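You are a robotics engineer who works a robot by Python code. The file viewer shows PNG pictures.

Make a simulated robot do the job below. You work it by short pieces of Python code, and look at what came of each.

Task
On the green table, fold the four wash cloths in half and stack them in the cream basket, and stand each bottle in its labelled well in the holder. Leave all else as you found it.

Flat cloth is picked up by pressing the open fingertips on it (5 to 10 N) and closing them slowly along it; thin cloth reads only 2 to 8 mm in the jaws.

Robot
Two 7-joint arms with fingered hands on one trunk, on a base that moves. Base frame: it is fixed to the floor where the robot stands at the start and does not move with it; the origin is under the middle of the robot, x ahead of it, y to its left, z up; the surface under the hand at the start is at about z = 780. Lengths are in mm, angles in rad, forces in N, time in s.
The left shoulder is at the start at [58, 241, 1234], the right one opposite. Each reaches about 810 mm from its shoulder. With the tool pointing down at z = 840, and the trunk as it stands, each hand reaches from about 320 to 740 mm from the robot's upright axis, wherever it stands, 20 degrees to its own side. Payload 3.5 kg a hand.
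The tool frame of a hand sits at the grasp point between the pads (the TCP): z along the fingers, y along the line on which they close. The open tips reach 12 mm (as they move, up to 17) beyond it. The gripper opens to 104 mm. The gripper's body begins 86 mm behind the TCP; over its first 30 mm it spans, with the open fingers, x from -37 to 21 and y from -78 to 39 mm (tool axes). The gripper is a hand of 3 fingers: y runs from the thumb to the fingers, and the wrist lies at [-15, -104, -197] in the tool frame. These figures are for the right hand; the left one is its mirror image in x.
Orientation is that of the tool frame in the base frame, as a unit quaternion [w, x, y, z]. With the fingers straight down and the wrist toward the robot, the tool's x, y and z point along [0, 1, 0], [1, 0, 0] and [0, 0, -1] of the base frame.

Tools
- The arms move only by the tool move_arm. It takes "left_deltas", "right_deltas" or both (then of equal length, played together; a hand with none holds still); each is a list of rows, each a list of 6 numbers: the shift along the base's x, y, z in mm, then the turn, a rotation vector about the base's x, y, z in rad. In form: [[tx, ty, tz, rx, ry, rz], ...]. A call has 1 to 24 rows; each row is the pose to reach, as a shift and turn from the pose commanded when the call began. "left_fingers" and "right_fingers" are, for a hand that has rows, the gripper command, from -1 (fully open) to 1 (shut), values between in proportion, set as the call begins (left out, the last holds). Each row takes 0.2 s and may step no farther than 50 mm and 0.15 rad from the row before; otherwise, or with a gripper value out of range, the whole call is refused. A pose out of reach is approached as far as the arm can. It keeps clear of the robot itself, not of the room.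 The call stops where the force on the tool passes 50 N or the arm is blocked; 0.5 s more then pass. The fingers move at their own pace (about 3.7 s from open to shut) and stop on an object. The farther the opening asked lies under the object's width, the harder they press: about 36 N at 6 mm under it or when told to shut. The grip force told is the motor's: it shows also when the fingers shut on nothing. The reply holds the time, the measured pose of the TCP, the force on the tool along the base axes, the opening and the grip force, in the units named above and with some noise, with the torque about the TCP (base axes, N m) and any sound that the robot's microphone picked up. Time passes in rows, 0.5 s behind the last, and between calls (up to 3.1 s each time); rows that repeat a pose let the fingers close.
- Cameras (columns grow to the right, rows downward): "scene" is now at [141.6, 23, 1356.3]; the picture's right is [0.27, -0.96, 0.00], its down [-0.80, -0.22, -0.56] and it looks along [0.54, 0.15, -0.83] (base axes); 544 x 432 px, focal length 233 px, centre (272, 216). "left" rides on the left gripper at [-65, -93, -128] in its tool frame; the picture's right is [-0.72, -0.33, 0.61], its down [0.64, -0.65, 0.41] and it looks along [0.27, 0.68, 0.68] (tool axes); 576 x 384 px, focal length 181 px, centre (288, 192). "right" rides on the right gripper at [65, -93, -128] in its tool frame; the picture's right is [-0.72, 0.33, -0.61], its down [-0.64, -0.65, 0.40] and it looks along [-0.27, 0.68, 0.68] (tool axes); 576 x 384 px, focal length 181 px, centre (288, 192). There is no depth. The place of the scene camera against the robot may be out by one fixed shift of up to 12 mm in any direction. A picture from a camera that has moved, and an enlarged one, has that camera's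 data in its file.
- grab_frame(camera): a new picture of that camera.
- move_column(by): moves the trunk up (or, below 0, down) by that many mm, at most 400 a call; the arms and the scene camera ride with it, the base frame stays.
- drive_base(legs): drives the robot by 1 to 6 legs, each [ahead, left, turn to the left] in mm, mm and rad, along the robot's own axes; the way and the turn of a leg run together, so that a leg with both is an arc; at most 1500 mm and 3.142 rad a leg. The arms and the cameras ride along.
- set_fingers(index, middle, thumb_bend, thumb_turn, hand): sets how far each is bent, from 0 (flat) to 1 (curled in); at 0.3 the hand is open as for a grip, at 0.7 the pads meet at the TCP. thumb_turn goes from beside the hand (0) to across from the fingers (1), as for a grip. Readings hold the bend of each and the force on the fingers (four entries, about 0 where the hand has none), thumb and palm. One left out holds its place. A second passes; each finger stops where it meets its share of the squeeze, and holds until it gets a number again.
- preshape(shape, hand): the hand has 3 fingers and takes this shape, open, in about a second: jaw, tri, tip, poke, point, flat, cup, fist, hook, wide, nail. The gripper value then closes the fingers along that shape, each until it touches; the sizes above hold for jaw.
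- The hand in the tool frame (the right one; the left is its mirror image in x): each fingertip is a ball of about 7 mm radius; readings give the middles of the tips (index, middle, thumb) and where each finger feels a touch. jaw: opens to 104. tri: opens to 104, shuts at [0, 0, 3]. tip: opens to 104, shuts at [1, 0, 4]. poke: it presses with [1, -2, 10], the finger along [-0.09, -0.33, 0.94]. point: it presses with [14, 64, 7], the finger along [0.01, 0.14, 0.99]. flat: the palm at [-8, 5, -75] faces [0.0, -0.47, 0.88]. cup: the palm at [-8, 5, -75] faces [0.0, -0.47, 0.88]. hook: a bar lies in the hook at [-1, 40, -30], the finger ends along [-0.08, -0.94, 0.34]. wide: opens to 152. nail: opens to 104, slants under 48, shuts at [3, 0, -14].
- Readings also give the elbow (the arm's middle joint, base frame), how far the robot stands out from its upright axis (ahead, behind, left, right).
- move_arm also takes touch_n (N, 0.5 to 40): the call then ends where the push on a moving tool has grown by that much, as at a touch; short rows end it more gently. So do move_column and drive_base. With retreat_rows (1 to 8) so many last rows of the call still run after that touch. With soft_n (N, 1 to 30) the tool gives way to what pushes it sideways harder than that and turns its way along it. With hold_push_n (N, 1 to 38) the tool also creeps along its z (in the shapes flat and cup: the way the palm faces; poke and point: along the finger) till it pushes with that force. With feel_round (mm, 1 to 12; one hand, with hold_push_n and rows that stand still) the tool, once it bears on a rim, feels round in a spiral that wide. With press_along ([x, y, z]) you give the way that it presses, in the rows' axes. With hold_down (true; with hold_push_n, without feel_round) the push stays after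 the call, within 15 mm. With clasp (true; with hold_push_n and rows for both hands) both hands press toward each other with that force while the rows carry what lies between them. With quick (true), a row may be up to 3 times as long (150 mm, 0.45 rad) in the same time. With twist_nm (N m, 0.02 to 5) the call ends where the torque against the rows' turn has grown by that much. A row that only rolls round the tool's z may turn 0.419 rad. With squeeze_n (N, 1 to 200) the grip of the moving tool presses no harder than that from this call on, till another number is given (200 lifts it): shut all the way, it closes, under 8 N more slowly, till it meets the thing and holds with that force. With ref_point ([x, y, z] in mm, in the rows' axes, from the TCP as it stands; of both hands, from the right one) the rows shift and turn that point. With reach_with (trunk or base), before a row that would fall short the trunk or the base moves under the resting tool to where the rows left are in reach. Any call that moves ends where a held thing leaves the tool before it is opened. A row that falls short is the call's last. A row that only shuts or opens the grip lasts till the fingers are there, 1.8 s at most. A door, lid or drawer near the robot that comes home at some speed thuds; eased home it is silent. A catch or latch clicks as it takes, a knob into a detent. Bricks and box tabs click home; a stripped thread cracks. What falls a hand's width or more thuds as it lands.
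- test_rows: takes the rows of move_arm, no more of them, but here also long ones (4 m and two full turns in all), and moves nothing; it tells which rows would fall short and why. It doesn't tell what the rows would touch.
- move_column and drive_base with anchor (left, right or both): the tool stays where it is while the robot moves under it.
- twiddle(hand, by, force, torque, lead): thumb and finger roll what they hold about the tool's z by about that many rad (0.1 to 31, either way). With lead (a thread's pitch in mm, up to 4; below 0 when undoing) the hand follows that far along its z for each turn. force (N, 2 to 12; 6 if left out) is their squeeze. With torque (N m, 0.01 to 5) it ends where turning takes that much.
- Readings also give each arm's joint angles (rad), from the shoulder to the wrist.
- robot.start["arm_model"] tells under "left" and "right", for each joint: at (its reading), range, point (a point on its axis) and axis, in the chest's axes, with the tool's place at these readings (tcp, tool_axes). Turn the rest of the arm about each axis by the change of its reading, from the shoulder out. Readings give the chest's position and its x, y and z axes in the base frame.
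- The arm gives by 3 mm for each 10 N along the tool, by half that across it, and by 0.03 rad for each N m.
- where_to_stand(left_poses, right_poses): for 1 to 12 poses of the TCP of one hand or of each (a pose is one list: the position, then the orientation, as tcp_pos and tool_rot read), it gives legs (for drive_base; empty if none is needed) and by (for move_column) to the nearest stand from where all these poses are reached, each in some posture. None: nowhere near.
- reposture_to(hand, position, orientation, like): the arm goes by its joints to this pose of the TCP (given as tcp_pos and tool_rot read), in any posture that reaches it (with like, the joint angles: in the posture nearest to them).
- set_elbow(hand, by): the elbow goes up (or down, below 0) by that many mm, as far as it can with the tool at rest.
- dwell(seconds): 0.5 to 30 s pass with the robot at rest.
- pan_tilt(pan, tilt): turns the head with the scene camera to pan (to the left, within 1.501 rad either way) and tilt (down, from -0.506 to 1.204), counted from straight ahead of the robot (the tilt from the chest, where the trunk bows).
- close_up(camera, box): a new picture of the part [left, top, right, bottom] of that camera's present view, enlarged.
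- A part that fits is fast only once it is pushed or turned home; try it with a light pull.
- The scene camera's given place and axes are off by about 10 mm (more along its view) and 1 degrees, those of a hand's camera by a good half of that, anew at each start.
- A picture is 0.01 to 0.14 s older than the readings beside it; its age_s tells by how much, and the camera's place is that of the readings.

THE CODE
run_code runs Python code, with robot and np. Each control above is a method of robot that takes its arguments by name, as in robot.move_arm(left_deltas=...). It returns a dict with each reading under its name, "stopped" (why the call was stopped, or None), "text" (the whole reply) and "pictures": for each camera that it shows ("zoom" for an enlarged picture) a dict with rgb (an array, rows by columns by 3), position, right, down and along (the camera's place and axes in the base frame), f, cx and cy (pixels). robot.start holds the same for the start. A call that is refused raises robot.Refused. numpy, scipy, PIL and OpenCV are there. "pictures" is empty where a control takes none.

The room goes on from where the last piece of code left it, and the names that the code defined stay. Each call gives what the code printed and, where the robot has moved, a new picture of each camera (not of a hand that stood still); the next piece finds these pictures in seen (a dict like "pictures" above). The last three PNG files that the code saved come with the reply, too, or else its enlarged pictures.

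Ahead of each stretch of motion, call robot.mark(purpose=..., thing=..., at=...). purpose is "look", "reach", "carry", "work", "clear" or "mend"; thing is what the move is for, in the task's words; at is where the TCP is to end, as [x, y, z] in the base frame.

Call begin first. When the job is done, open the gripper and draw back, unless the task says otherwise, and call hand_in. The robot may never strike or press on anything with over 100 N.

Request:
begin()

```text
The code runs in /workdir/runs/start0.
t: 0.0
left_tcp_pos: [388.5, 251.6, 968.3]
left_tool_rot: [0.001, 0.707, 0.707, 0.001]
left_ft_force: [0.0, 0.0, 0.0]
left_wrist_torque: [0.0, 0.0, 0.0]
left_grip_width: 103.7
left_gripper_force: 0.1
left_shape: jaw
left_bend: [0.3, 0.3, 0.3, 0.97]
left_finger forces: [0.0, 0.0, 0.1, 0.0, 0.0, 0.1]
left_fingertips: [[-6.1, 58.4, 3.2], [10.8, 59.2, 3.6], [0.2, -58.9, 2.0]]
left_joint angles: [0.213, 0.435, -0.07, 2.505, 0.346, -1.878, 0.407]
left_elbow: [115.0, 366.0, 964.0]
right_tcp_pos: [553.8, -65.9, 1048.6]
right_tool_rot: [0.0, 0.707, 0.707, 0.0]
right_ft_force: [0.0, 0.0, 0.0]
right_wrist_torque: [0.0, 0.0, 0.0]
right_grip_width: 103.6
right_gripper_force: 0.1
right_shape: jaw
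right_bend: [0.3, 0.3, 0.3, 0.97]
right_finger forces: [0.0, 0.0, 0.0, 0.1, 0.0, 0.0]
right_fingertips: [[5.9, 58.3, 3.5], [-10.7, 58.8, 3.7], [0.1, -59.3, 2.7]]
right_joint angles: [1.213, 0.271, -0.925, 1.716, 0.536, -1.773, 0.956]
right_elbow: [331.0, -299.0, 1117.0]
trunk travel left (down, up): [-330.0, 424.0]
robot x, y, heading: [-2.2, 2.5, -0.004]
stands out: [630.0, 240.0, 430.0, 370.0]
chest position: [37.6, -0.0, 1236.0]
chest axes: [[0.9945, 0.0, -0.1045], [0.0, 1.0, 0.0], [0.1045, 0.0, 0.9945]]
head pan, tilt: [0.271, 0.977]
at 0 s; pictures: scene, right, left
```

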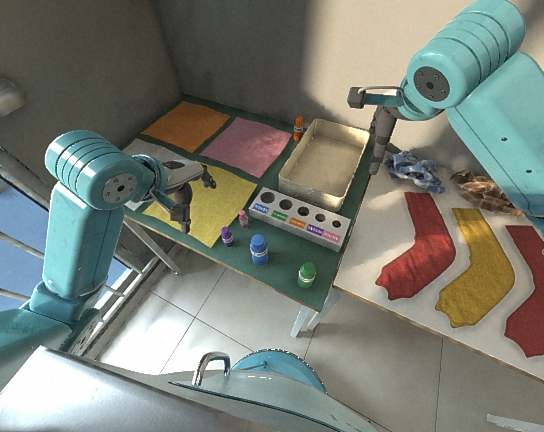

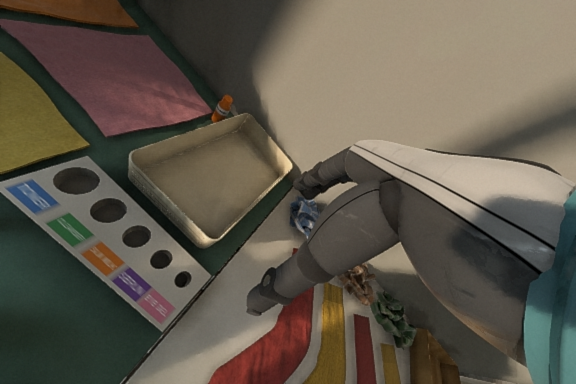

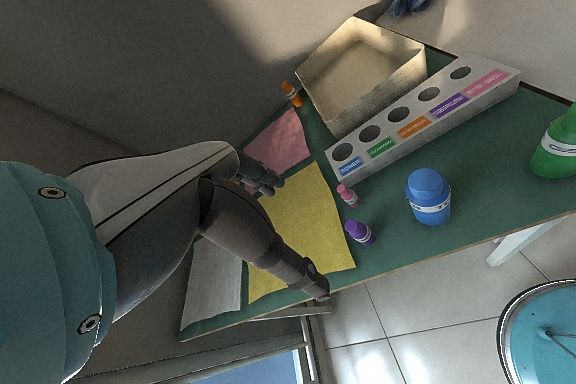

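```python
import json
print(robot.start.keys())
for k,v in robot.start['pictures'].items():
    print(k,{a:(b if a!='rgb' else b.shape) for a,b in v.items()})
print(robot.start['arm_model'])
from PIL import Image
def save(p,name,scale=1):
    im=Image.fromarray(np.asarray(p['rgb']).astype('uint8'))
    if scale!=1: im=im.resize((int(im.width*scale),int(im.height*scale)),Image.LANCZOS)
    im.save(name)
z1=robot.close_up(camera='scene',box=[100,80,390,320])
z2=robot.close_up(camera='scene',box=[210,170,360,300])
print(z1['text']); print({a:(b if a!='rgb' else b.shape) for a,b in z1['pictures']['zoom'].items()})
z3=robot.close_up(camera='right',box=[0,140,230,340])
```

```text
dict_keys(['stopped', 'text', 't', 'left_tcp_pos', 'left_tool_rot', 'left_ft_force', 'left_wrist_torque', 'left_grip_width', 'left_gripper_force', 'left_shape', 'left_bend', 'left_finger forces', 'left_fingertips', 'left_joint angles', 'left_elbow', 'right_tcp_pos', 'right_tool_rot', 'right_ft_force', 'right_wrist_torque', 'right_grip_width', 'right_gripper_force', 'right_shape', 'right_bend', 'right_finger forces', 'right_fingertips', 'right_joint angles', 'right_elbow', 'trunk travel left (down, up)', 'robot x, y, heading', 'stands out', 'chest position', 'chest axes', 'head pan, tilt', 'pictures', 'arm_model'])
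scene {'position': array([ 141.6,   23. , 1356.3]), 'right': array([ 0.2669, -0.9637,  0.    ]), 'down': array([-0.7991, -0.2213, -0.559 ]), 'along': array([ 0.5387,  0.1492, -0.8292]), 'f': 232.8, 'cx': 272.0, 'cy': 216.0, 'age_s': 0.034, 'rgb': (432, 544, 3)}
right {'position': array([ 4.6180e+02, -9.0000e-01,  1.1775e+03]), 'right': array([ 0.3272, -0.7183,  0.6141]), 'down': array([-0.6524, -0.6418, -0.403 ]), 'along': array([ 0.6836, -0.2687, -0.6786]), 'f': 181.3, 'cx': 288.0, 'cy': 192.0, 'age_s': 0.015, 'rgb': (384, 576, 3)}
left {'position': array([ 294.5,  187. , 1096.9]), 'right': array([-0.3224, -0.7204, -0.614 ]), 'down': array([-0.6523,  0.6392, -0.4074]), 'along': array([ 0.6859,  0.2692, -0.6761]), 'f': 181.3, 'cx': 288.0, 'cy': 192.0, 'age_s': 0.044, 'rgb': (384, 576, 3)}
{'left': {'at': [0.21206, 0.43494, -0.07034, 2.50402, 0.34645, -1.87797, 0.40666], 'range': [[-1.15192, 2.96706], [-0.40143, 2.56563], [-2.56563, 2.56563], [0.03491, 2.51327], [-2.86234, 2.86234], [-2.00713, 2.00713], [-3.00197, 3.00197]], 'point': [[20.0, 173.5, 0.0], [20.0, 240.5, 0.0], [37.3, 278.6, -80.2], [105.8, 365.8, -262.2], [170.1, 338.0, -200.1], [251.6, 266.7, -44.8], [289.3, 266.7, -84.9]], 'axis': [[0.0, -1.0, 0.0], [0.9776, 0.0, 0.2105], [-0.1909, -0.4213, 0.8866], [0.0198, -0.9047, -0.4256], [-0.4307, 0.3765, -0.8202], [-0.2877, -0.9187, -0.2706], [-0.6852, 0.0, 0.7284]], 'slides': [False, False, False, False, False, False, False], 'tcp': [376.9, 251.6, -229.5], 'tool_axes': [[-0.0005, 1.0, -0.0004], [0.9941, 0.0005, 0.1088], [0.1088, -0.0004, -0.9941]]}, 'right': {'at': [1.21318, 0.2714, -0.92537, 1.71531, 0.53634, -1.77273, 0.95592], 'range': [[-1.15192, 2.96706], [-0.40143, 2.56563], [-2.56563, 2.56563], [0.03491, 2.51327], [-2.86234, 2.86234], [-2.00713, 2.00713], [-3.00197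, 3.00197]], 'point': [[20.0, -173.5, 0.0], [20.0, -240.5, 0.0], [101.7, -264.8, -30.5], [304.0, -299.3, -87.7], [356.0, -232.4, -47.9], [408.4, -80.9, 52.8], [445.9, -80.9, 12.6]], 'axis': [[0.0, -1.0, 0.0], [-0.3501, 0.0, -0.9367], [0.9024, -0.2681, -0.3373], [0.1287, -0.5795, 0.8048], [0.2769, 0.8002, 0.532], [0.5972, -0.577, 0.5571], [0.6819, -0.0004, -0.7314]], 'slides': [False, False, False, False, False, False, False], 'tcp': [532.9, -65.9, -132.4], 'tool_axes': [[0.0004, 1.0, -0.0002], [0.9945, -0.0003, 0.1044], [0.1044, -0.0003, -0.9945]]}}
1.80 times; it has an f, cx and cy of its own
{'position': array([ 141.6,   23. , 1356.3]), 'right': array([ 0.2669, -0.9637,  0.    ]), 'down': array([-0.7991, -0.2213, -0.559 ]), 'along': array([ 0.5387,  0.1492, -0.8292]), 'f': 419.0, 'cx': 320.6, 'cy': 244.8, 'age_s': 0.034, 'rgb': (432, 544, 3)}
at 0 s; pictures: 002_zoom.png, 003_zoom.png, 004_zoom.png
```

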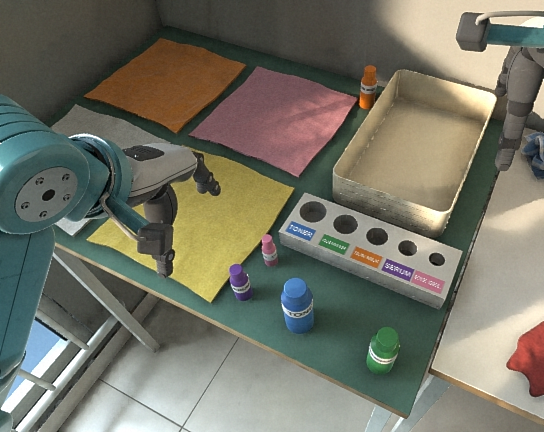

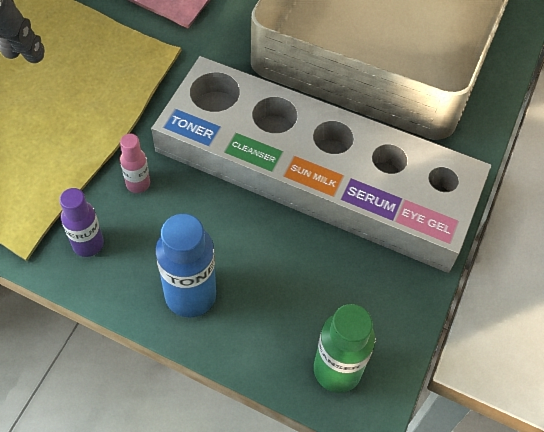

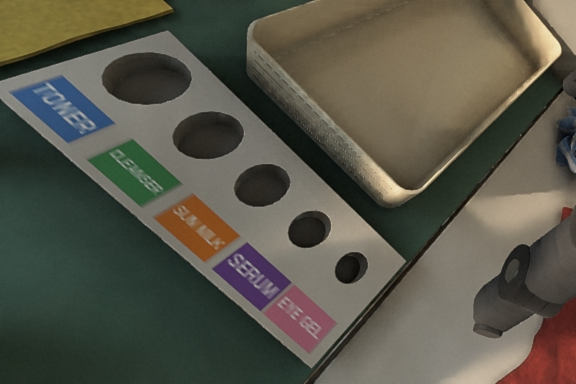

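```python
import cv2
from PIL import ImageDraw
def ray(p,u,v):
    d=np.array(p['along'])+np.array(p['right'])*(u-p['cx'])/p['f']+np.array(p['down'])*(v-p['cy'])/p['f']
    return np.array(p['position'],float),d/np.linalg.norm(d)
def onz(p,u,v,z):
    o,d=ray(p,u,v); return o+d*(z-o[2])/d[2]
def proj(p,X):
    X=np.asarray(X,float)-np.array(p['position'])
    a=X@np.array(p['along'])
    return np.stack([p['cx']+p['f']*(X@np.array(p['right']))/a,p['cy']+p['f']*(X@np.array(p['down']))/a],-1)
def tri(obs):
    A=np.zeros((3,3));b=np.zeros(3)
    for p,u,v in obs:
        o,d=ray(p,u,v);M=np.eye(3)-np.outer(d,d);A+=M;b+=M@o
    X=np.linalg.solve(A,b)
    return X,[round(float(np.linalg.norm(np.cross(X-ray(p,u,v)[0],ray(p,u,v)[1]))),1) for p,u,v in obs]
def ortho(p,z,xr,yr,s=1.0,grid=50,name=None):
    # image up = +x, left = +y
    H=int((xr[1]-xr[0])*s);W=int((yr[1]-yr[0])*s)
    xs=xr[1]-(np.arange(H)+.5)/s; ys=yr[1]-(np.arange(W)+.5)/s
    X=np.stack([np.repeat(xs[:,None],W,1),np.repeat(ys[None],H,0),np.full((H,W),z)],-1)
    uv=proj(p,X).astype('float32')
    im=cv2.remap(np.asarray(p['rgb']).astype('uint8'),uv[...,0]-.5,uv[...,1]-.5,cv2.INTER_CUBIC)
    im[((X-np.array(p['position']))@np.array(p['along']))<0]=0
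    I=Image.fromarray(im)
    if grid:
        d=ImageDraw.Draw(I,'RGBA')
        for x in range(int(np.ceil(xr[0]/grid))*grid,int(xr[1]),grid):
            r=(xr[1]-x)*s; d.line([0,r,W,r],fill=(255,255,255,70)); d.text((2,r),str(x),fill=(255,255,0,255))
        for y in range(int(np.ceil(yr[0]/grid))*grid,int(yr[1]),grid):
            c=(yr[1]-y)*s; d.line([c,0,c,H],fill=(255,255,255,70)); d.text((c+2,2),str(y),fill=(0,255,255,255))
    if name: I.save(name)
    return I
S0=robot.start['pictures']
Z1=z1['pictures']['zoom'];Z2=z2['pictures']['zoom'];Z3=z3['pictures']['zoom']
ortho(Z1,780,(200,950),(-100,850),1.0,name='a.png')
ortho(S0['left'],780,(200,950),(-100,850),1.0,name='b.png')
ortho(S0['right'],780,(200,950),(-100,850),1.0,name='c.png')
```

```text
at 0 s; pictures: a.png, b.png, c.png
```

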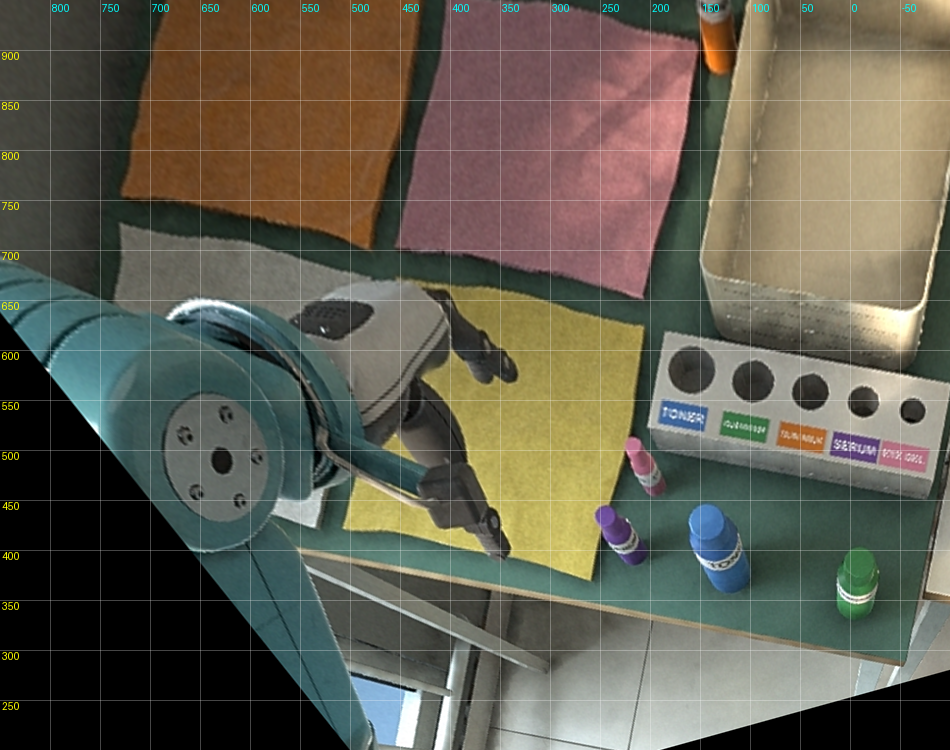

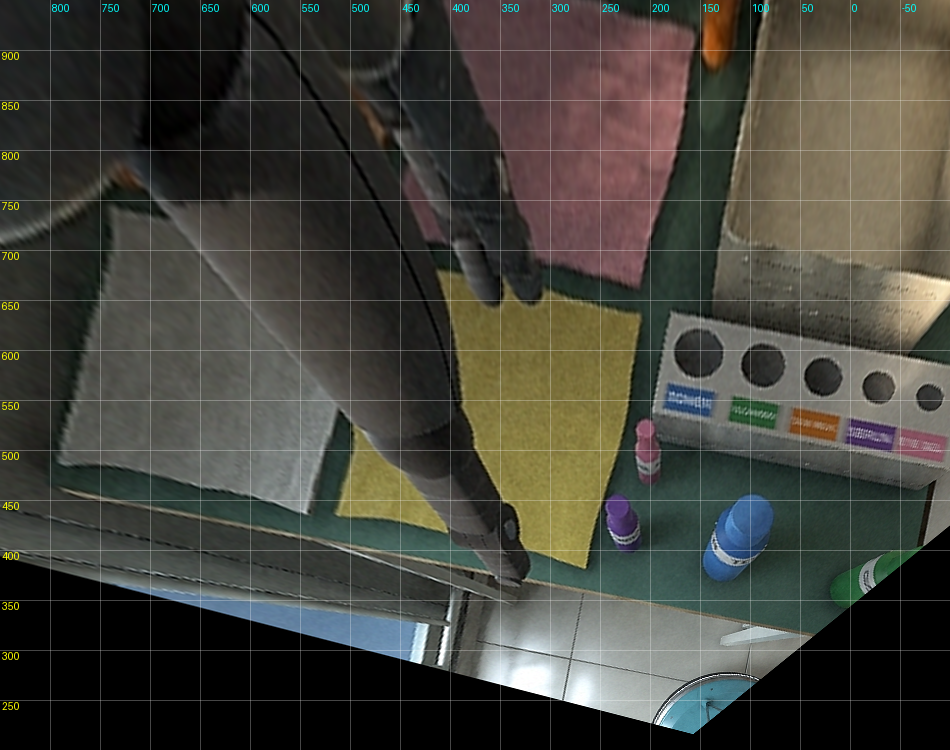

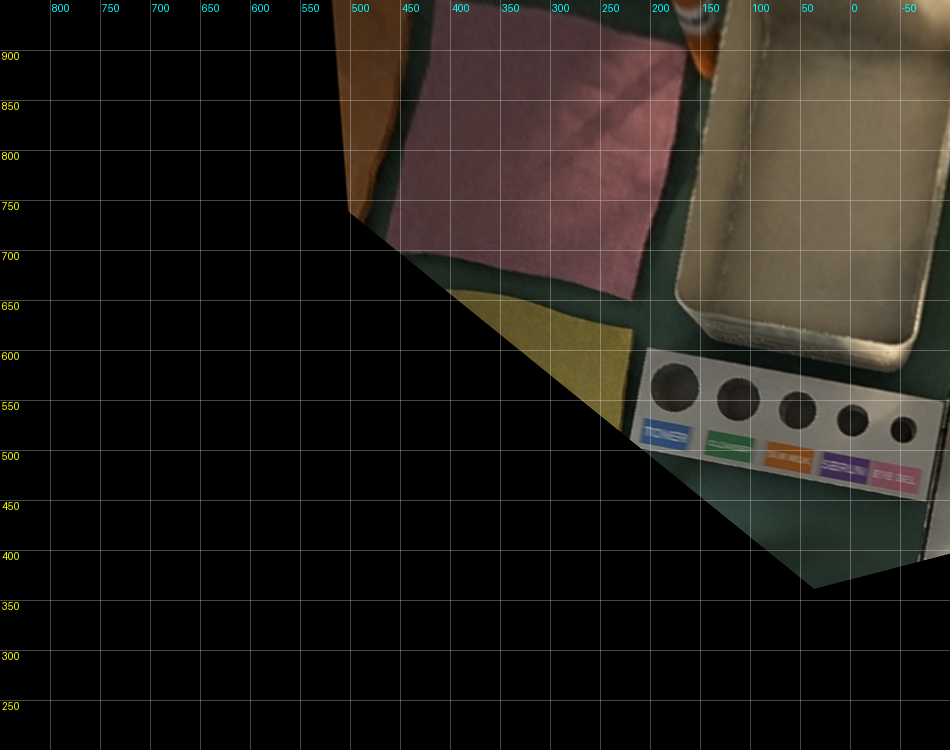

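```python
save(S0['scene'],'a.png',2)
ortho(S0['scene'],0,(-300,1300),(-700,1200),0.5,grid=100,name='b.png')
ortho(S0['scene'],780,(200,1200),(-250,950),0.9,grid=50,name='c.png')
```

```text
at 0 s; pictures: a.png, b.png, c.png
```

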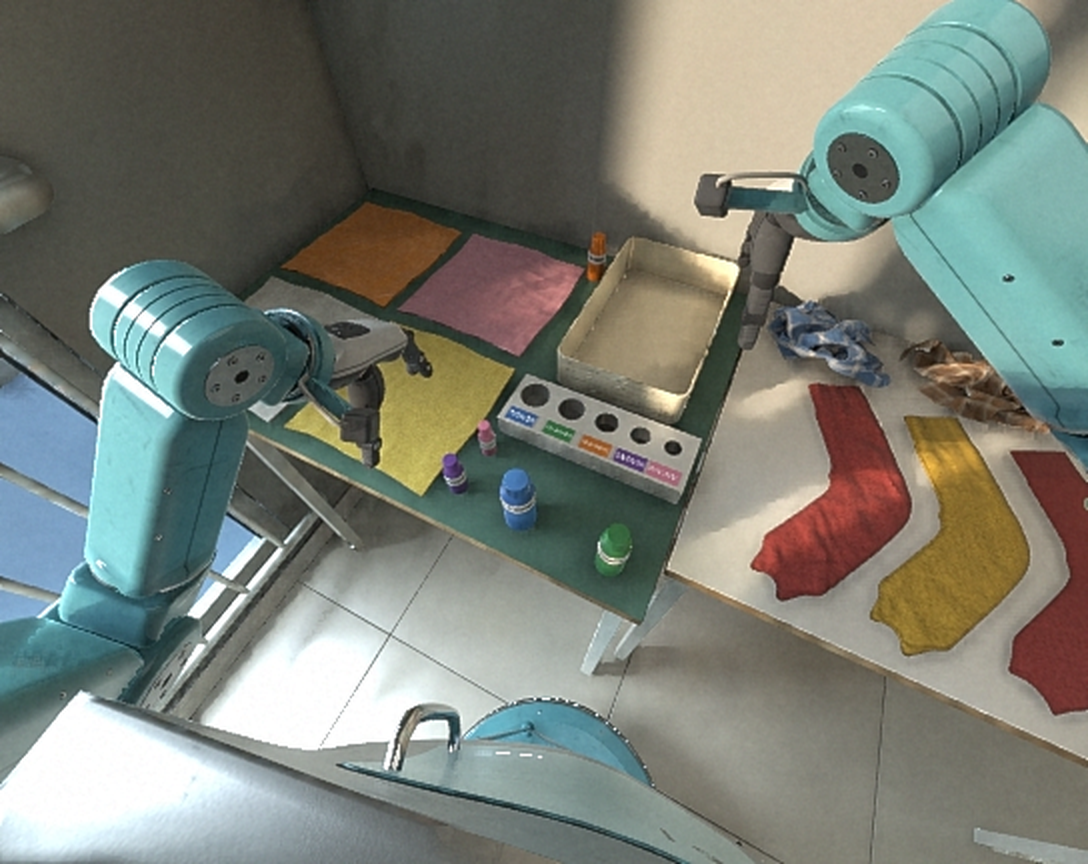

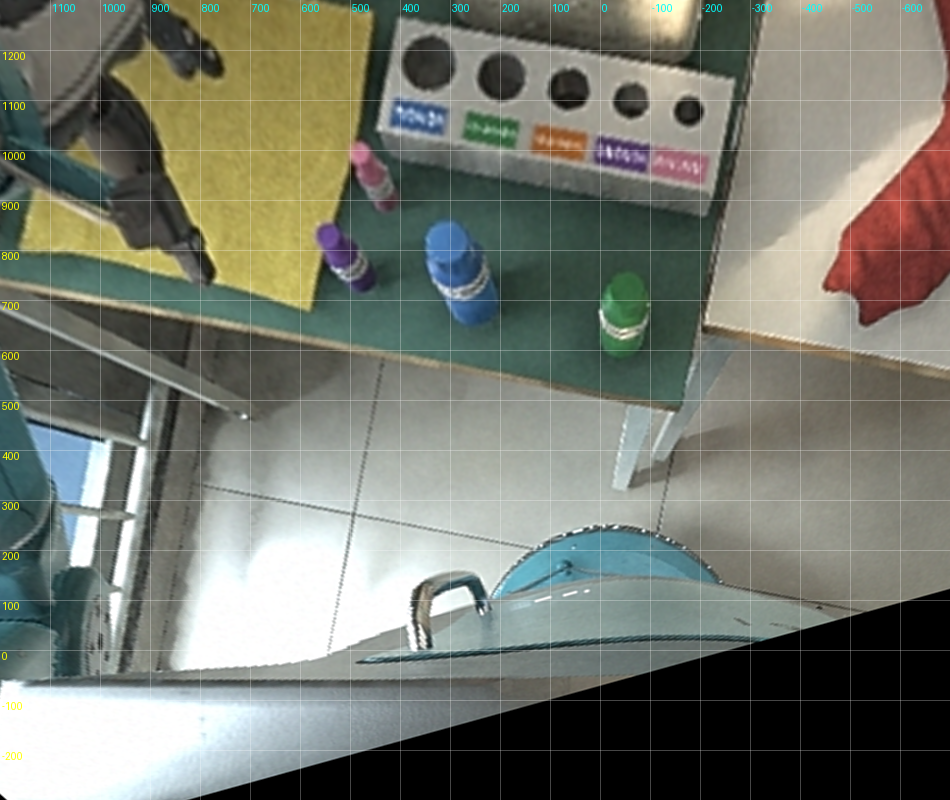

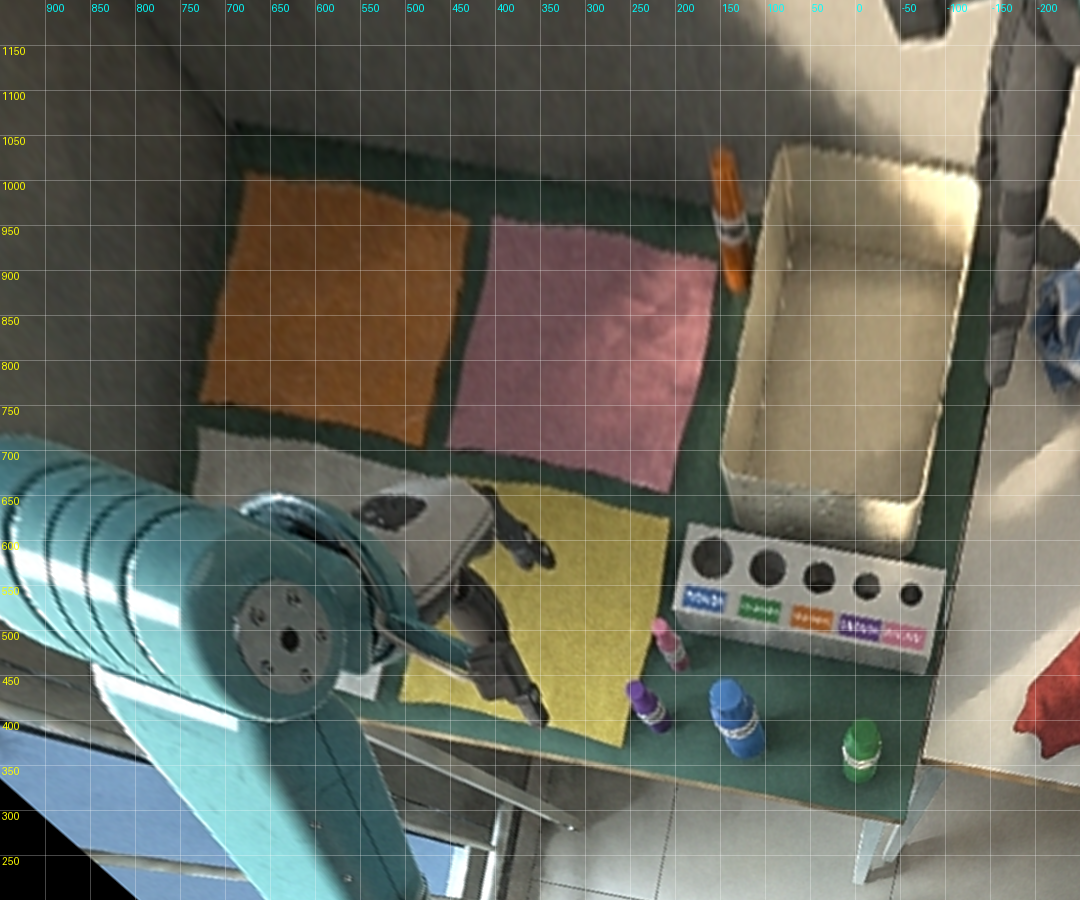

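```python
from scipy.spatial.transform import Rotation as Rot
TH=-0.19
U=np.array([np.cos(TH),np.sin(TH),0]);V=np.array([-np.sin(TH),np.cos(TH),0]);Zz=np.array([0,0,1.])
def T(u,v,z=780): return U*u+V*v+Zz*z
def iT(X): X=np.asarray(X,float); return np.array([X@U,X@V,X[2]])
R0=np.array([[0,1,0],[1,0,0],[0,0,-1.]])
def Rz(a): return Rot.from_rotvec([0,0,a]).as_matrix()
def RT(yaw,pitch=0,roll=0):
    # yaw relative to table u; pitch>0: fingers tilt toward tool +y (forward); roll about tool y
    return Rz(TH+yaw)@R0@Rot.from_rotvec([-pitch,0,0]).as_matrix()@Rot.from_rotvec([0,roll,0]).as_matrix()
def q(R):
    x=Rot.from_matrix(R).as_quat(); return [float(x[3]),float(x[0]),float(x[1]),float(x[2])]
def Rq(w): return Rot.from_quat([w[1],w[2],w[3],w[0]]).as_matrix()
def pose(P,R): return [float(a) for a in P]+q(R)
for d in [600,700,750,800,850,900,950,1000,1100]:
    r=robot.where_to_stand(left_poses=[pose([d,240,790],R0)])
    print(d,r['text'])
print(r.keys())
r=robot.where_to_stand(left_poses=[pose(T(810,195,800),RT(-np.pi/2))],right_poses=[pose(T(660,195,800),RT(-np.pi/2))]);print(r['text'])
r=robot.where_to_stand(left_poses=[pose(T(810,150,800),RT(-np.pi/2))],right_poses=[pose(T(660,150,800),RT(np.pi/2))]);print(r['text'])
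r=robot.where_to_stand(left_poses=[pose(T(660,150,800),RT(-np.pi/2))],right_poses=[pose(T(810,150,800),RT(np.pi/2))]);print(r['text'])
r=robot.where_to_stand(left_poses=[pose(T(731,800,790),RT(0))],right_poses=[pose(T(731,650,790),RT(0))]);print(r['text'])
```

```text
600 legs: []
by: -100.0
700 legs: []
by: -200.0
750 legs: [[0.0, 0.0, -0.262]]
by: -200.0
800 legs: [[75.0, 75.0, 0.0], [0.0, 0.0, -0.262]]
by: -200.0
850 legs: [[75.0, 75.0, 0.0], [0.0, 0.0, -0.524]]
by: -200.0
900 legs: [[225.0, 300.0, 0.0], [0.0, 0.0, -0.524]]
by: -100.0
950 legs: [[150.0, 225.0, 0.0], [0.0, 0.0, -1.047]]
by: -100.0
1000 legs: [[225.0, 300.0, 0.0], [0.0, 0.0, -1.047]]
by: -100.0
1100 legs: [[225.0, 300.0, 0.0], [0.0, 0.0, -1.047]]
by: -100.0
dict_keys(['stopped', 'text', 'legs', 'by', 'pictures'])
legs: None
by: None
legs: None
by: None
legs: None
by: None
legs: [[300.0, 450.0, 0.0]]
by: -100.0
at 0 s; pictures: scene
```

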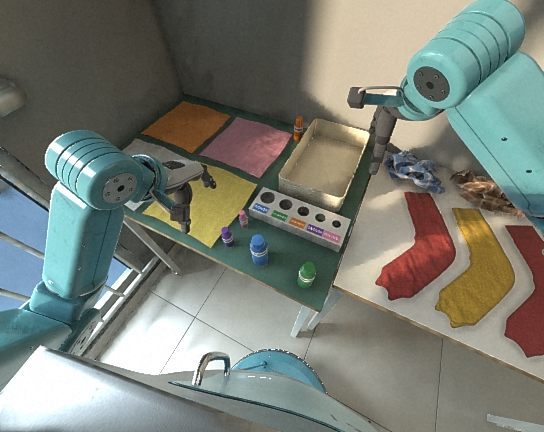

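```python
def wts(L=None,R=None):
    kw={}
    if L: kw['left_poses']=L
    if R: kw['right_poses']=R
    r=robot.where_to_stand(**kw)
    if r['legs'] is None: return None
    x,y,h=0,0,0
    for a,l,t in r['legs']:
        x+=a*np.cos(h)-l*np.sin(h); y+=a*np.sin(h)+l*np.cos(h); h+=t
    return (round(x),round(y),round(h,2)),iT([x,y,0])[:2].round(),round(np.degrees(h-TH)),r['by']
for z in [790,950]:
  for v in [150,300,450]:
    for u in [650,750,800,850,900,950,1000]:
        print(z,v,u,wts([pose(T(u,v+200,z),RT(0))],[pose(T(u,v-200,z),RT(0))]))
```

```text
790 150 650 ((0, 0, 0), array([0., 0.]), 11, -300.0)
790 150 750 ((75, 75, -0.26), array([59., 88.]), -4, -200.0)
790 150 800 ((300, 375, -0.26), array([224., 425.]), -4, -100.0)
790 150 850 ((225, 300, -0.26), array([164., 337.]), -4, -100.0)
790 150 900 None
790 150 950 None
790 150 1000 None
790 300 650 ((75, 75, 0.0), array([59., 88.]), 11, -200.0)
790 300 750 ((225, 300, 0.0), array([164., 337.]), 11, -100.0)
790 300 800 ((300, 375, -0.26), array([224., 425.]), -4, -100.0)
790 300 850 ((300, 375, -0.26), array([224., 425.]), -4, -100.0)
790 300 900 ((300, 375, -0.26), array([224., 425.]), -4, -100.0)
790 300 950 None
790 300 1000 None
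790 450 650 ((150, 225, 0.0), array([105., 249.]), 11, -100.0)
790 450 750 ((225, 300, 0.0), array([164., 337.]), 11, -100.0)
790 450 800 ((300, 375, -0.26), array([224., 425.]), -4, -100.0)
790 450 850 ((300, 375, -0.26), array([224., 425.]), -4, -100.0)
790 450 900 ((300, 375, -0.26), array([224., 425.]), -4, -100.0)
790 450 950 None
790 450 1000 None
950 150 650 ((75, 75, 0.0), array([59., 88.]), 11, -100.0)
950 150 750 ((150, 225, -0.26), array([105., 249.]), -4, -100.0)
950 150 800 ((225, 300, -0.26), array([164., 337.]), -4, -100.0)
950 150 850 ((225, 300, -0.26), array([164., 337.]), -4, -100.0)
950 150 900 None
950 150 950 None
950 150 1000 None
950 300 650 ((75, 75, 0.0), array([59., 88.]), 11, -200.0)
950 300 750 ((225, 300, 0.0), array([164., 337.]), 11, -100.0)
950 300 800 ((225, 300, -0.26), array([164., 337.]), -4, -100.0)
950 300 850 ((300, 375, -0.26), array([224., 425.]), -4, -100.0)
950 300 900 ((300, 375, -0.26), array([224., 425.]), -4, -100.0)
950 300 950 None
950 300 1000 None
950 450 650 ((150, 225, 0.0), array([105., 249.]), 11, 0.0)
950 450 750 ((225, 300, 0.0), array([164., 337.]), 11, -100.0)
950 450 800 ((300, 450, 0.0), array([210., 499.]), 11, -100.0)
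950 450 850 ((300, 375, -0.26), array([224., 425.]), -4, -100.0)
950 450 900 ((300, 375, -0.26), array([224., 425.]), -4, -100.0)
950 450 950 None
950 450 1000 None
at 0 s; pictures: scene
```

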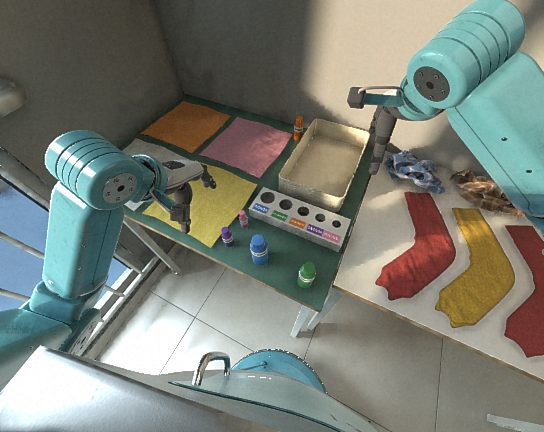

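```python
from scipy.optimize import least_squares
AM=robot.start['arm_model']
def rodr(a,t):
    K=np.array([[0,-a[2],a[1]],[a[2],0,-a[0]],[-a[1],a[0],0]]);return np.eye(3)+np.sin(t)*K+(1-np.cos(t))*K@K
MM={h:dict(at=np.array(m['at']),rg=np.array(m['range']),pt=np.array(m['point']),ax=np.array([np.array(a)/np.linalg.norm(a) for a in m['axis']]),tcp=np.array(m['tcp']),R=np.array(m['tool_axes']).T) for h,m in AM.items()}
def fk(h,qq):
    m=MM[h];R=np.eye(3);t=np.zeros(3);pts=[]
    for i in range(7):
        p=m['pt'][i];pts.append(R@p+t)
        Ri=rodr(m['ax'][i],qq[i]-m['at'][i]); t=t+R@(p-Ri@p); R=R@Ri
    return R@m['tcp']+t,R@m['R'],np.array(pts)
CH_R=np.array(robot.start['chest axes']).T; CH_P=np.array([39.8,-2.5,1236.0])
def chest(stand):
    u,v,hd,by=stand
    R=Rz(TH+hd); return T(u,v,0)+R@np.array([38,0,1236+by]),R@CH_R
def ik(h,P,R,stand,q0=None,n=6,margin=0.05):
    cp,cR=chest(stand);Pl=cR.T@(np.array(P)-cp);Rl=cR.T@R;m=MM[h]
    lo,hi=m['rg'][:,0]+margin,m['rg'][:,1]-margin
    def res(x):
        p,r,_=fk(h,x);return np.r_[(p-Pl),200*Rot.from_matrix(r.T@Rl).as_rotvec()]
    out=[];rs=np.random.RandomState(0)
    for k in range(n):
        x0=np.clip((m['at'] if q0 is None else np.array(q0))+(rs.randn(7)*0.6 if k else 0),lo+.01,hi-.01)
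        s=least_squares(res,x0,bounds=(lo,hi),max_nfev=40)
        pts=fk(h,s.x)[2]@cR.T+cp
        out.append((float(np.linalg.norm(s.fun)),s.x,np.array([iT(p) for p in pts])))
        if out[-1][0]<0.5: break
    out.sort(key=lambda a:a[0]);return out[0]
for h in MM:
    p,r,pts=fk(h,MM[h]['at']);print(h,np.linalg.norm(pts[3]-pts[1]),np.linalg.norm(pts[5]-pts[3]),r.T@(pts[5]-p),r.T@MM[h]['ax'][6])
np.set_printoptions(suppress=True,precision=2,linewidth=150)
for name,yl,yr in [('wristsleft',-90,-90),('facing',-90,90),('left70',-70,-70)]:
  for st in [(200,330,-0.3,-100),(200,330,-0.15,-100),(220,400,-0.3,-100),(220,400,-0.5,-100),(180,300,-0.3,-100)]:
    a=ik('left',T(805,190,795),RT(np.radians(yl)),st);b=ik('right',T(665,190,795),RT(np.radians(yr)),st)
    print(name,st,round(a[0]),a[1],a[2][3].round(),round(b[0]),b[1],b[2][3].round())
```

```text
left 303.00259074800005 279.8949981689562 [  15.08877 -104.45782 -197.24895] [ 5.12383194e-05 -6.01887658e-01 -7.98626005e-01]
right 302.99295371344857 279.88956750832995 [ -15.08684 -104.47587 -197.1747 ] [1.90406309e-05 6.01811451e-01 7.98594242e-01]
wristsleft (200, 330, -0.3, -100) 21 [ 1.03  0.06 -0.55  0.91  0.94 -1.28 -0.9 ] [571. 471. 971.] 0 [ 1.39 -0.19 -1.68  1.05  0.99 -1.92  2.52] [ 475.   83. 1049.]
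wristsleft (200, 330, -0.15, -100) 16 [ 1.35 -0.24 -0.84  0.2   1.34 -1.06 -1.23] [ 555.  426. 1061.] 0 [ 1.42  0.03 -1.71  1.29  1.09 -1.96  2.69] [ 513.   59. 1054.]
wristsleft (220, 400, -0.3, -100) 37 [ 0.91 -0.2  -0.27  1.    0.53 -1.3  -0.9 ] [549. 481. 951.] 0 [ 1.49  0.05 -1.8   1.35  1.11 -1.86  2.61] [ 491.   78. 1071.]
wristsleft (220, 400, -0.5, -100) 0 [ 1.03  0.19 -0.61  0.97  1.02 -1.23 -0.74] [628. 497. 973.] 0 [ 1.32 -0.23 -1.58  1.05  0.77 -1.92  2.31] [ 438.  117. 1033.]
wristsleft (180, 300, -0.3, -100) 0 [ 1.23  0.04 -0.62  0.51  1.14 -1.23 -1.13] [ 575.  426. 1024.] 2 [ 1.33 -0.35 -1.57  0.79  0.82 -1.91  2.39] [ 449.  102. 1041.]
facing (200, 330, -0.3, -100) 21 [ 1.03  0.06 -0.55  0.91  0.94 -1.28 -0.9 ] [571. 471. 971.] 0 [ 1.23  0.24 -1.28  1.17  1.68 -1.22 -1.11] [ 432.  -42. 1011.]
facing (200, 330, -0.15, -100) 16 [ 1.35 -0.24 -0.84  0.2   1.34 -1.06 -1.23] [ 555.  426. 1061.] 0 [ 0.95  0.38 -0.87  1.4   1.39 -1.41 -1.01] [433. -42. 957.]
facing (220, 400, -0.3, -100) 37 [ 0.91 -0.2  -0.27  1.    0.53 -1.3  -0.9 ] [549. 481. 951.] 0 [ 1.19  0.43 -1.23  1.27  1.71 -1.28 -1.19] [ 421.  -19. 1010.]
facing (220, 400, -0.5, -100) 0 [ 1.03  0.19 -0.61  0.97  1.02 -1.23 -0.74] [628. 497. 973.] 0 [ 1.26  0.06 -1.25  0.89  1.7  -1.37 -1.38] [ 406.   35. 1020.]
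facing (180, 300, -0.3, -100) 0 [ 1.23  0.04 -0.62  0.51  1.14 -1.23 -1.13] [ 575.  426. 1024.] 0 [ 1.2   0.09 -1.17  1.01  1.57 -1.28 -1.14] [ 425.  -30. 1004.]
left70 (200, 330, -0.3, -100) 0 [ 0.99  0.03 -0.5   0.97  0.73 -1.21 -0.55] [563. 464. 962.] 0 [ 1.26 -0.07 -1.53  1.31  0.65 -1.95  2.21] [ 461.   51. 1015.]
left70 (200, 330, -0.15, -100) 0 [ 1.31 -0.11 -1.18  0.52  1.4  -0.9  -0.63] [ 563.  459. 1039.] 0 [ 1.37  0.13 -1.66  1.5   0.87 -1.93  2.44] [ 505.   30. 1041.]
left70 (220, 400, -0.3, -100) 0 [ 1.06 -0.16 -0.48  0.77  0.61 -1.12 -0.52] [573. 478. 985.] 0 [ 1.27  0.17 -1.54  1.56  0.68 -1.95  2.23] [ 463.   49. 1016.]
left70 (220, 400, -0.5, -100) 0 [ 0.88  0.14 -0.46  1.2   0.64 -1.25 -0.34] [601. 498. 938.] 0 [ 1.03 -0.14 -1.23  1.3   0.19 -1.96  1.8 ] [400. 107. 963.]
left70 (180, 300, -0.3, -100) 0 [ 1.04  0.12 -0.58  0.93  0.87 -1.18 -0.59] [557. 457. 973.] 0 [ 1.24 -0.22 -1.48  1.09  0.57 -1.91  2.13] [ 442.   64. 1014.]
at 0 s; pictures: none, as the robot has not moved
```

```python
zs=robot.close_up(camera='scene',box=[270,105,385,215])['pictures']['zoom']
zr=robot.close_up(camera='right',box=[115,85,315,255])['pictures']['zoom']
zl=robot.close_up(camera='left',box=[270,0,450,150])['pictures']['zoom']
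def gridimg(p,name,scale=2,step=50):
    im=Image.fromarray(np.asarray(p['rgb']).astype('uint8'));im=im.resize((im.width*scale,im.height*scale),Image.BICUBIC)
    d=ImageDraw.Draw(im,'RGBA')
    for x in range(0,im.width//scale,step): d.line([x*scale,0,x*scale,6],fill=(255,255,0,255));d.text((x*scale+2,6),str(x),fill=(255,255,0,255))
    for y in range(0,im.height//scale,step): d.line([0,y*scale,6,y*scale],fill=(255,255,0,255));d.text((8,y*scale),str(y),fill=(255,255,0,255))
    im.save(name)
gridimg(zs,'a.png');gridimg(zr,'b.png');gridimg(zl,'c.png')
```

```text
at 0 s; pictures: a.png, b.png, c.png
```

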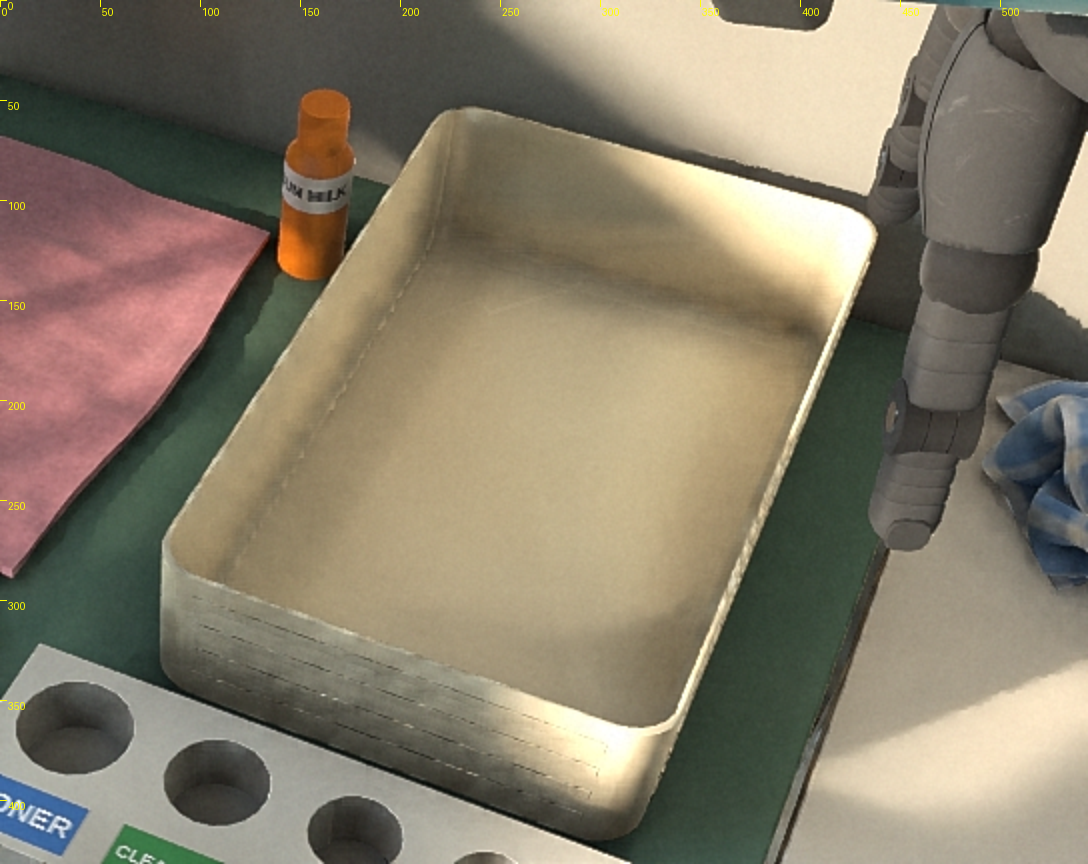

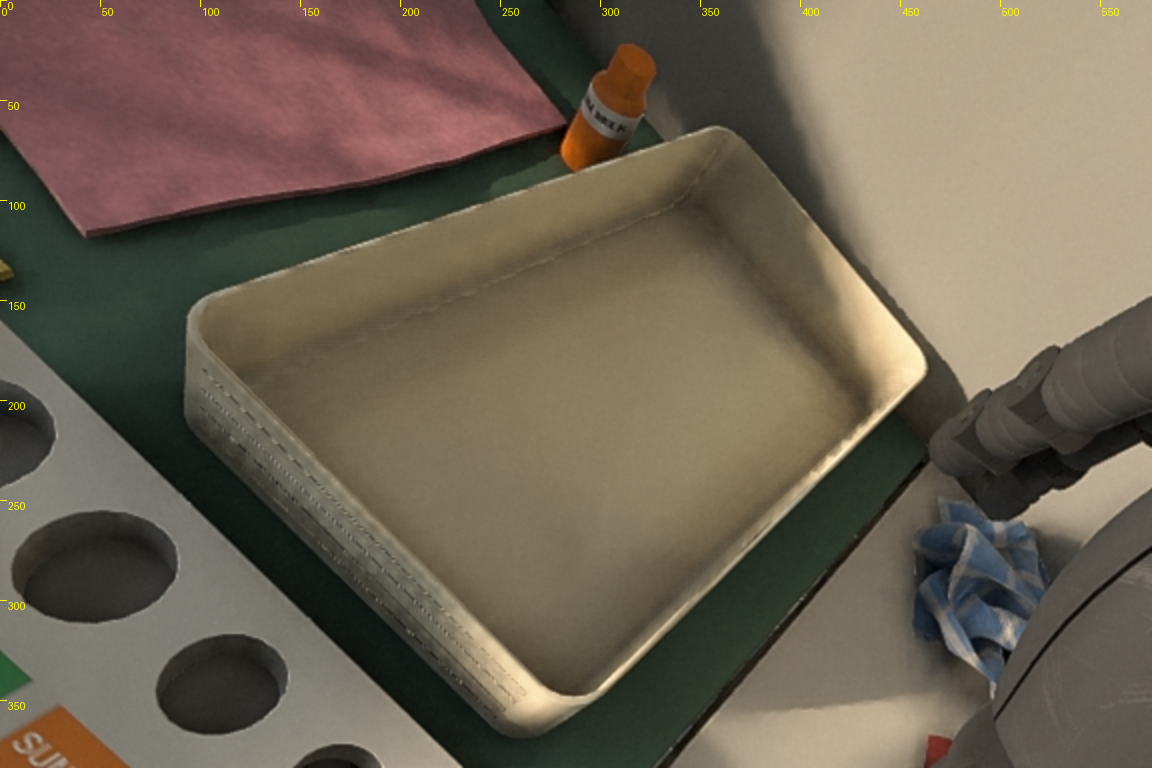

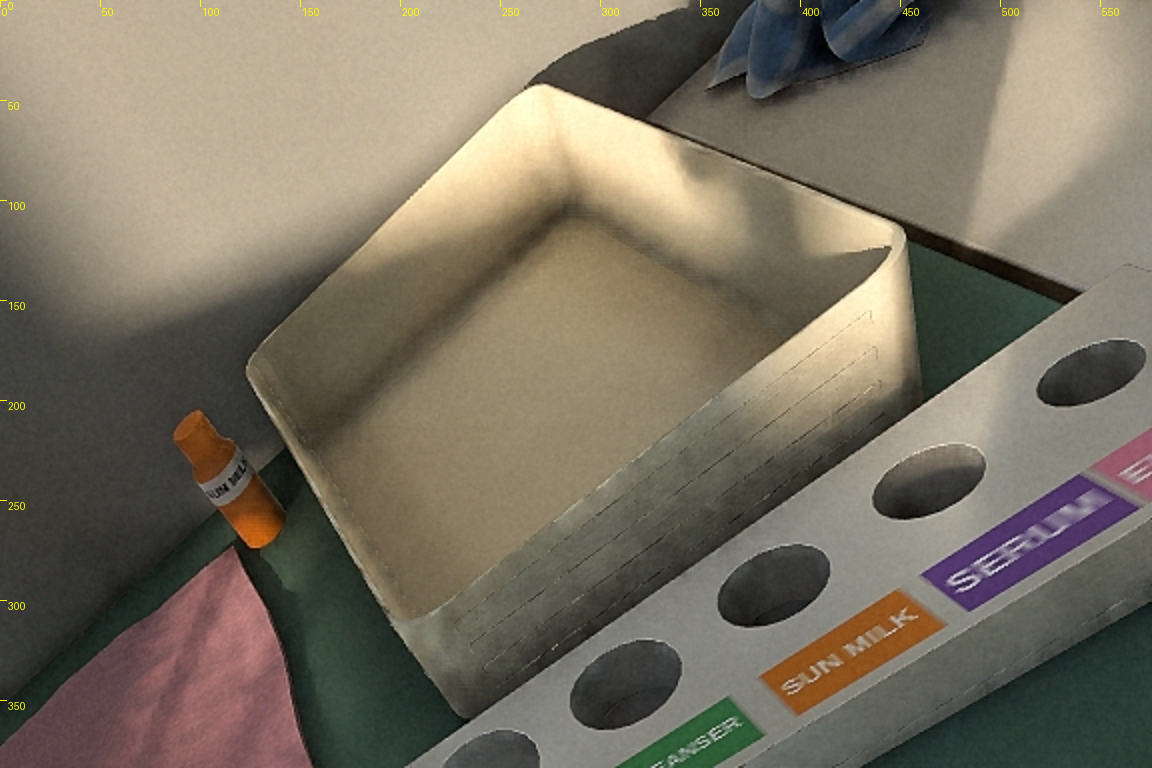

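```python
def tt(obs):
    X,e=tri(obs);return iT(X).round(),e
h=lambda p,x,y:(p,x/2,y/2)
print('pink far right corner',tt([h(zs,269,235),h(zr,566,126),h(zl,233,547)]))
print('orange cap',tt([h(zs,325,103),h(zr,636,60),h(zl,189,425)]))
print('rim far left',tt([h(zs,452,110),h(zr,720,127),h(zl,248,365)]))
print('rim far right',tt([h(zs,872,222),h(zr,926,366),h(zl,540,85)]))
print('rim near right',tt([h(zs,658,729),h(zr,572,697),h(zl,903,238)]))
print('rim near left',tt([h(zs,166,555),h(zr,190,315),h(zl,408,620)]))
print('well2',tt([h(zs,217,782),h(zr,95,566),h(zl,626,684)]))
print('well3',tt([h(zs,355,835),h(zr,222,684),h(zl,774,585)]))
def orthoT(p,z,ur,vr,s=1.0,grid=50,name=None):
    H=int((ur[1]-ur[0])*s);W=int((vr[1]-vr[0])*s)
    us=ur[1]-(np.arange(H)+.5)/s; vs=vr[1]-(np.arange(W)+.5)/s
    X=us[:,None,None]*U+vs[None,:,None]*V+Zz*z
    uv=proj(p,X).astype('float32')
    im=cv2.remap(np.asarray(p['rgb']).astype('uint8'),uv[...,0]-.5,uv[...,1]-.5,cv2.INTER_CUBIC)
    im[((X-np.array(p['position']))@np.array(p['along']))<0]=0
    I=Image.fromarray(im)
    if grid:
        d=ImageDraw.Draw(I,'RGBA')
        for x in range(int(np.ceil(ur[0]/grid))*grid,int(ur[1]),grid):
            r=(ur[1]-x)*s; d.line([0,r,W,r],fill=(255,255,255,60)); d.text((2,r),str(x),fill=(255,255,0,255))
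        for y in range(int(np.ceil(vr[0]/grid))*grid,int(vr[1]),grid):
            c=(vr[1]-y)*s; d.line([c,0,c,H],fill=(255,255,255,60)); d.text((c+2,2),str(y),fill=(0,255,255,255))
    if name: I.save(name)
    return I
orthoT(Z1,780,(250,950),(-50,900),1.1,name='a.png')
orthoT(S0['left'],780,(250,950),(-50,900),1.1,name='b.png')
zb=robot.close_up(camera='left',box=[320,90,576,260])['pictures']['zoom']
gridimg(zb,'c.png')
```

```text
pink far right corner (array([839., 317., 795.]), [5.3, 2.6, 3.3])
orange cap (array([835., 295., 873.]), [5.0, 3.4, 1.8])
rim far left (array([877., 251., 858.]), [7.6, 5.4, 2.4])
rim far right (array([895.,  58., 849.]), [5.1, 5.8, 1.3])
rim near right (array([582.,  60., 852.]), [6.5, 4.4, 3.9])
rim near left (array([575., 248., 859.]), [5.3, 2.4, 3.1])
well2 (array([513., 198., 822.]), [6.4, 2.9, 4.4])
well3 (array([515., 144., 820.]), [6.5, 3.2, 4.9])
at 0 s; pictures: a.png, b.png, c.png
```

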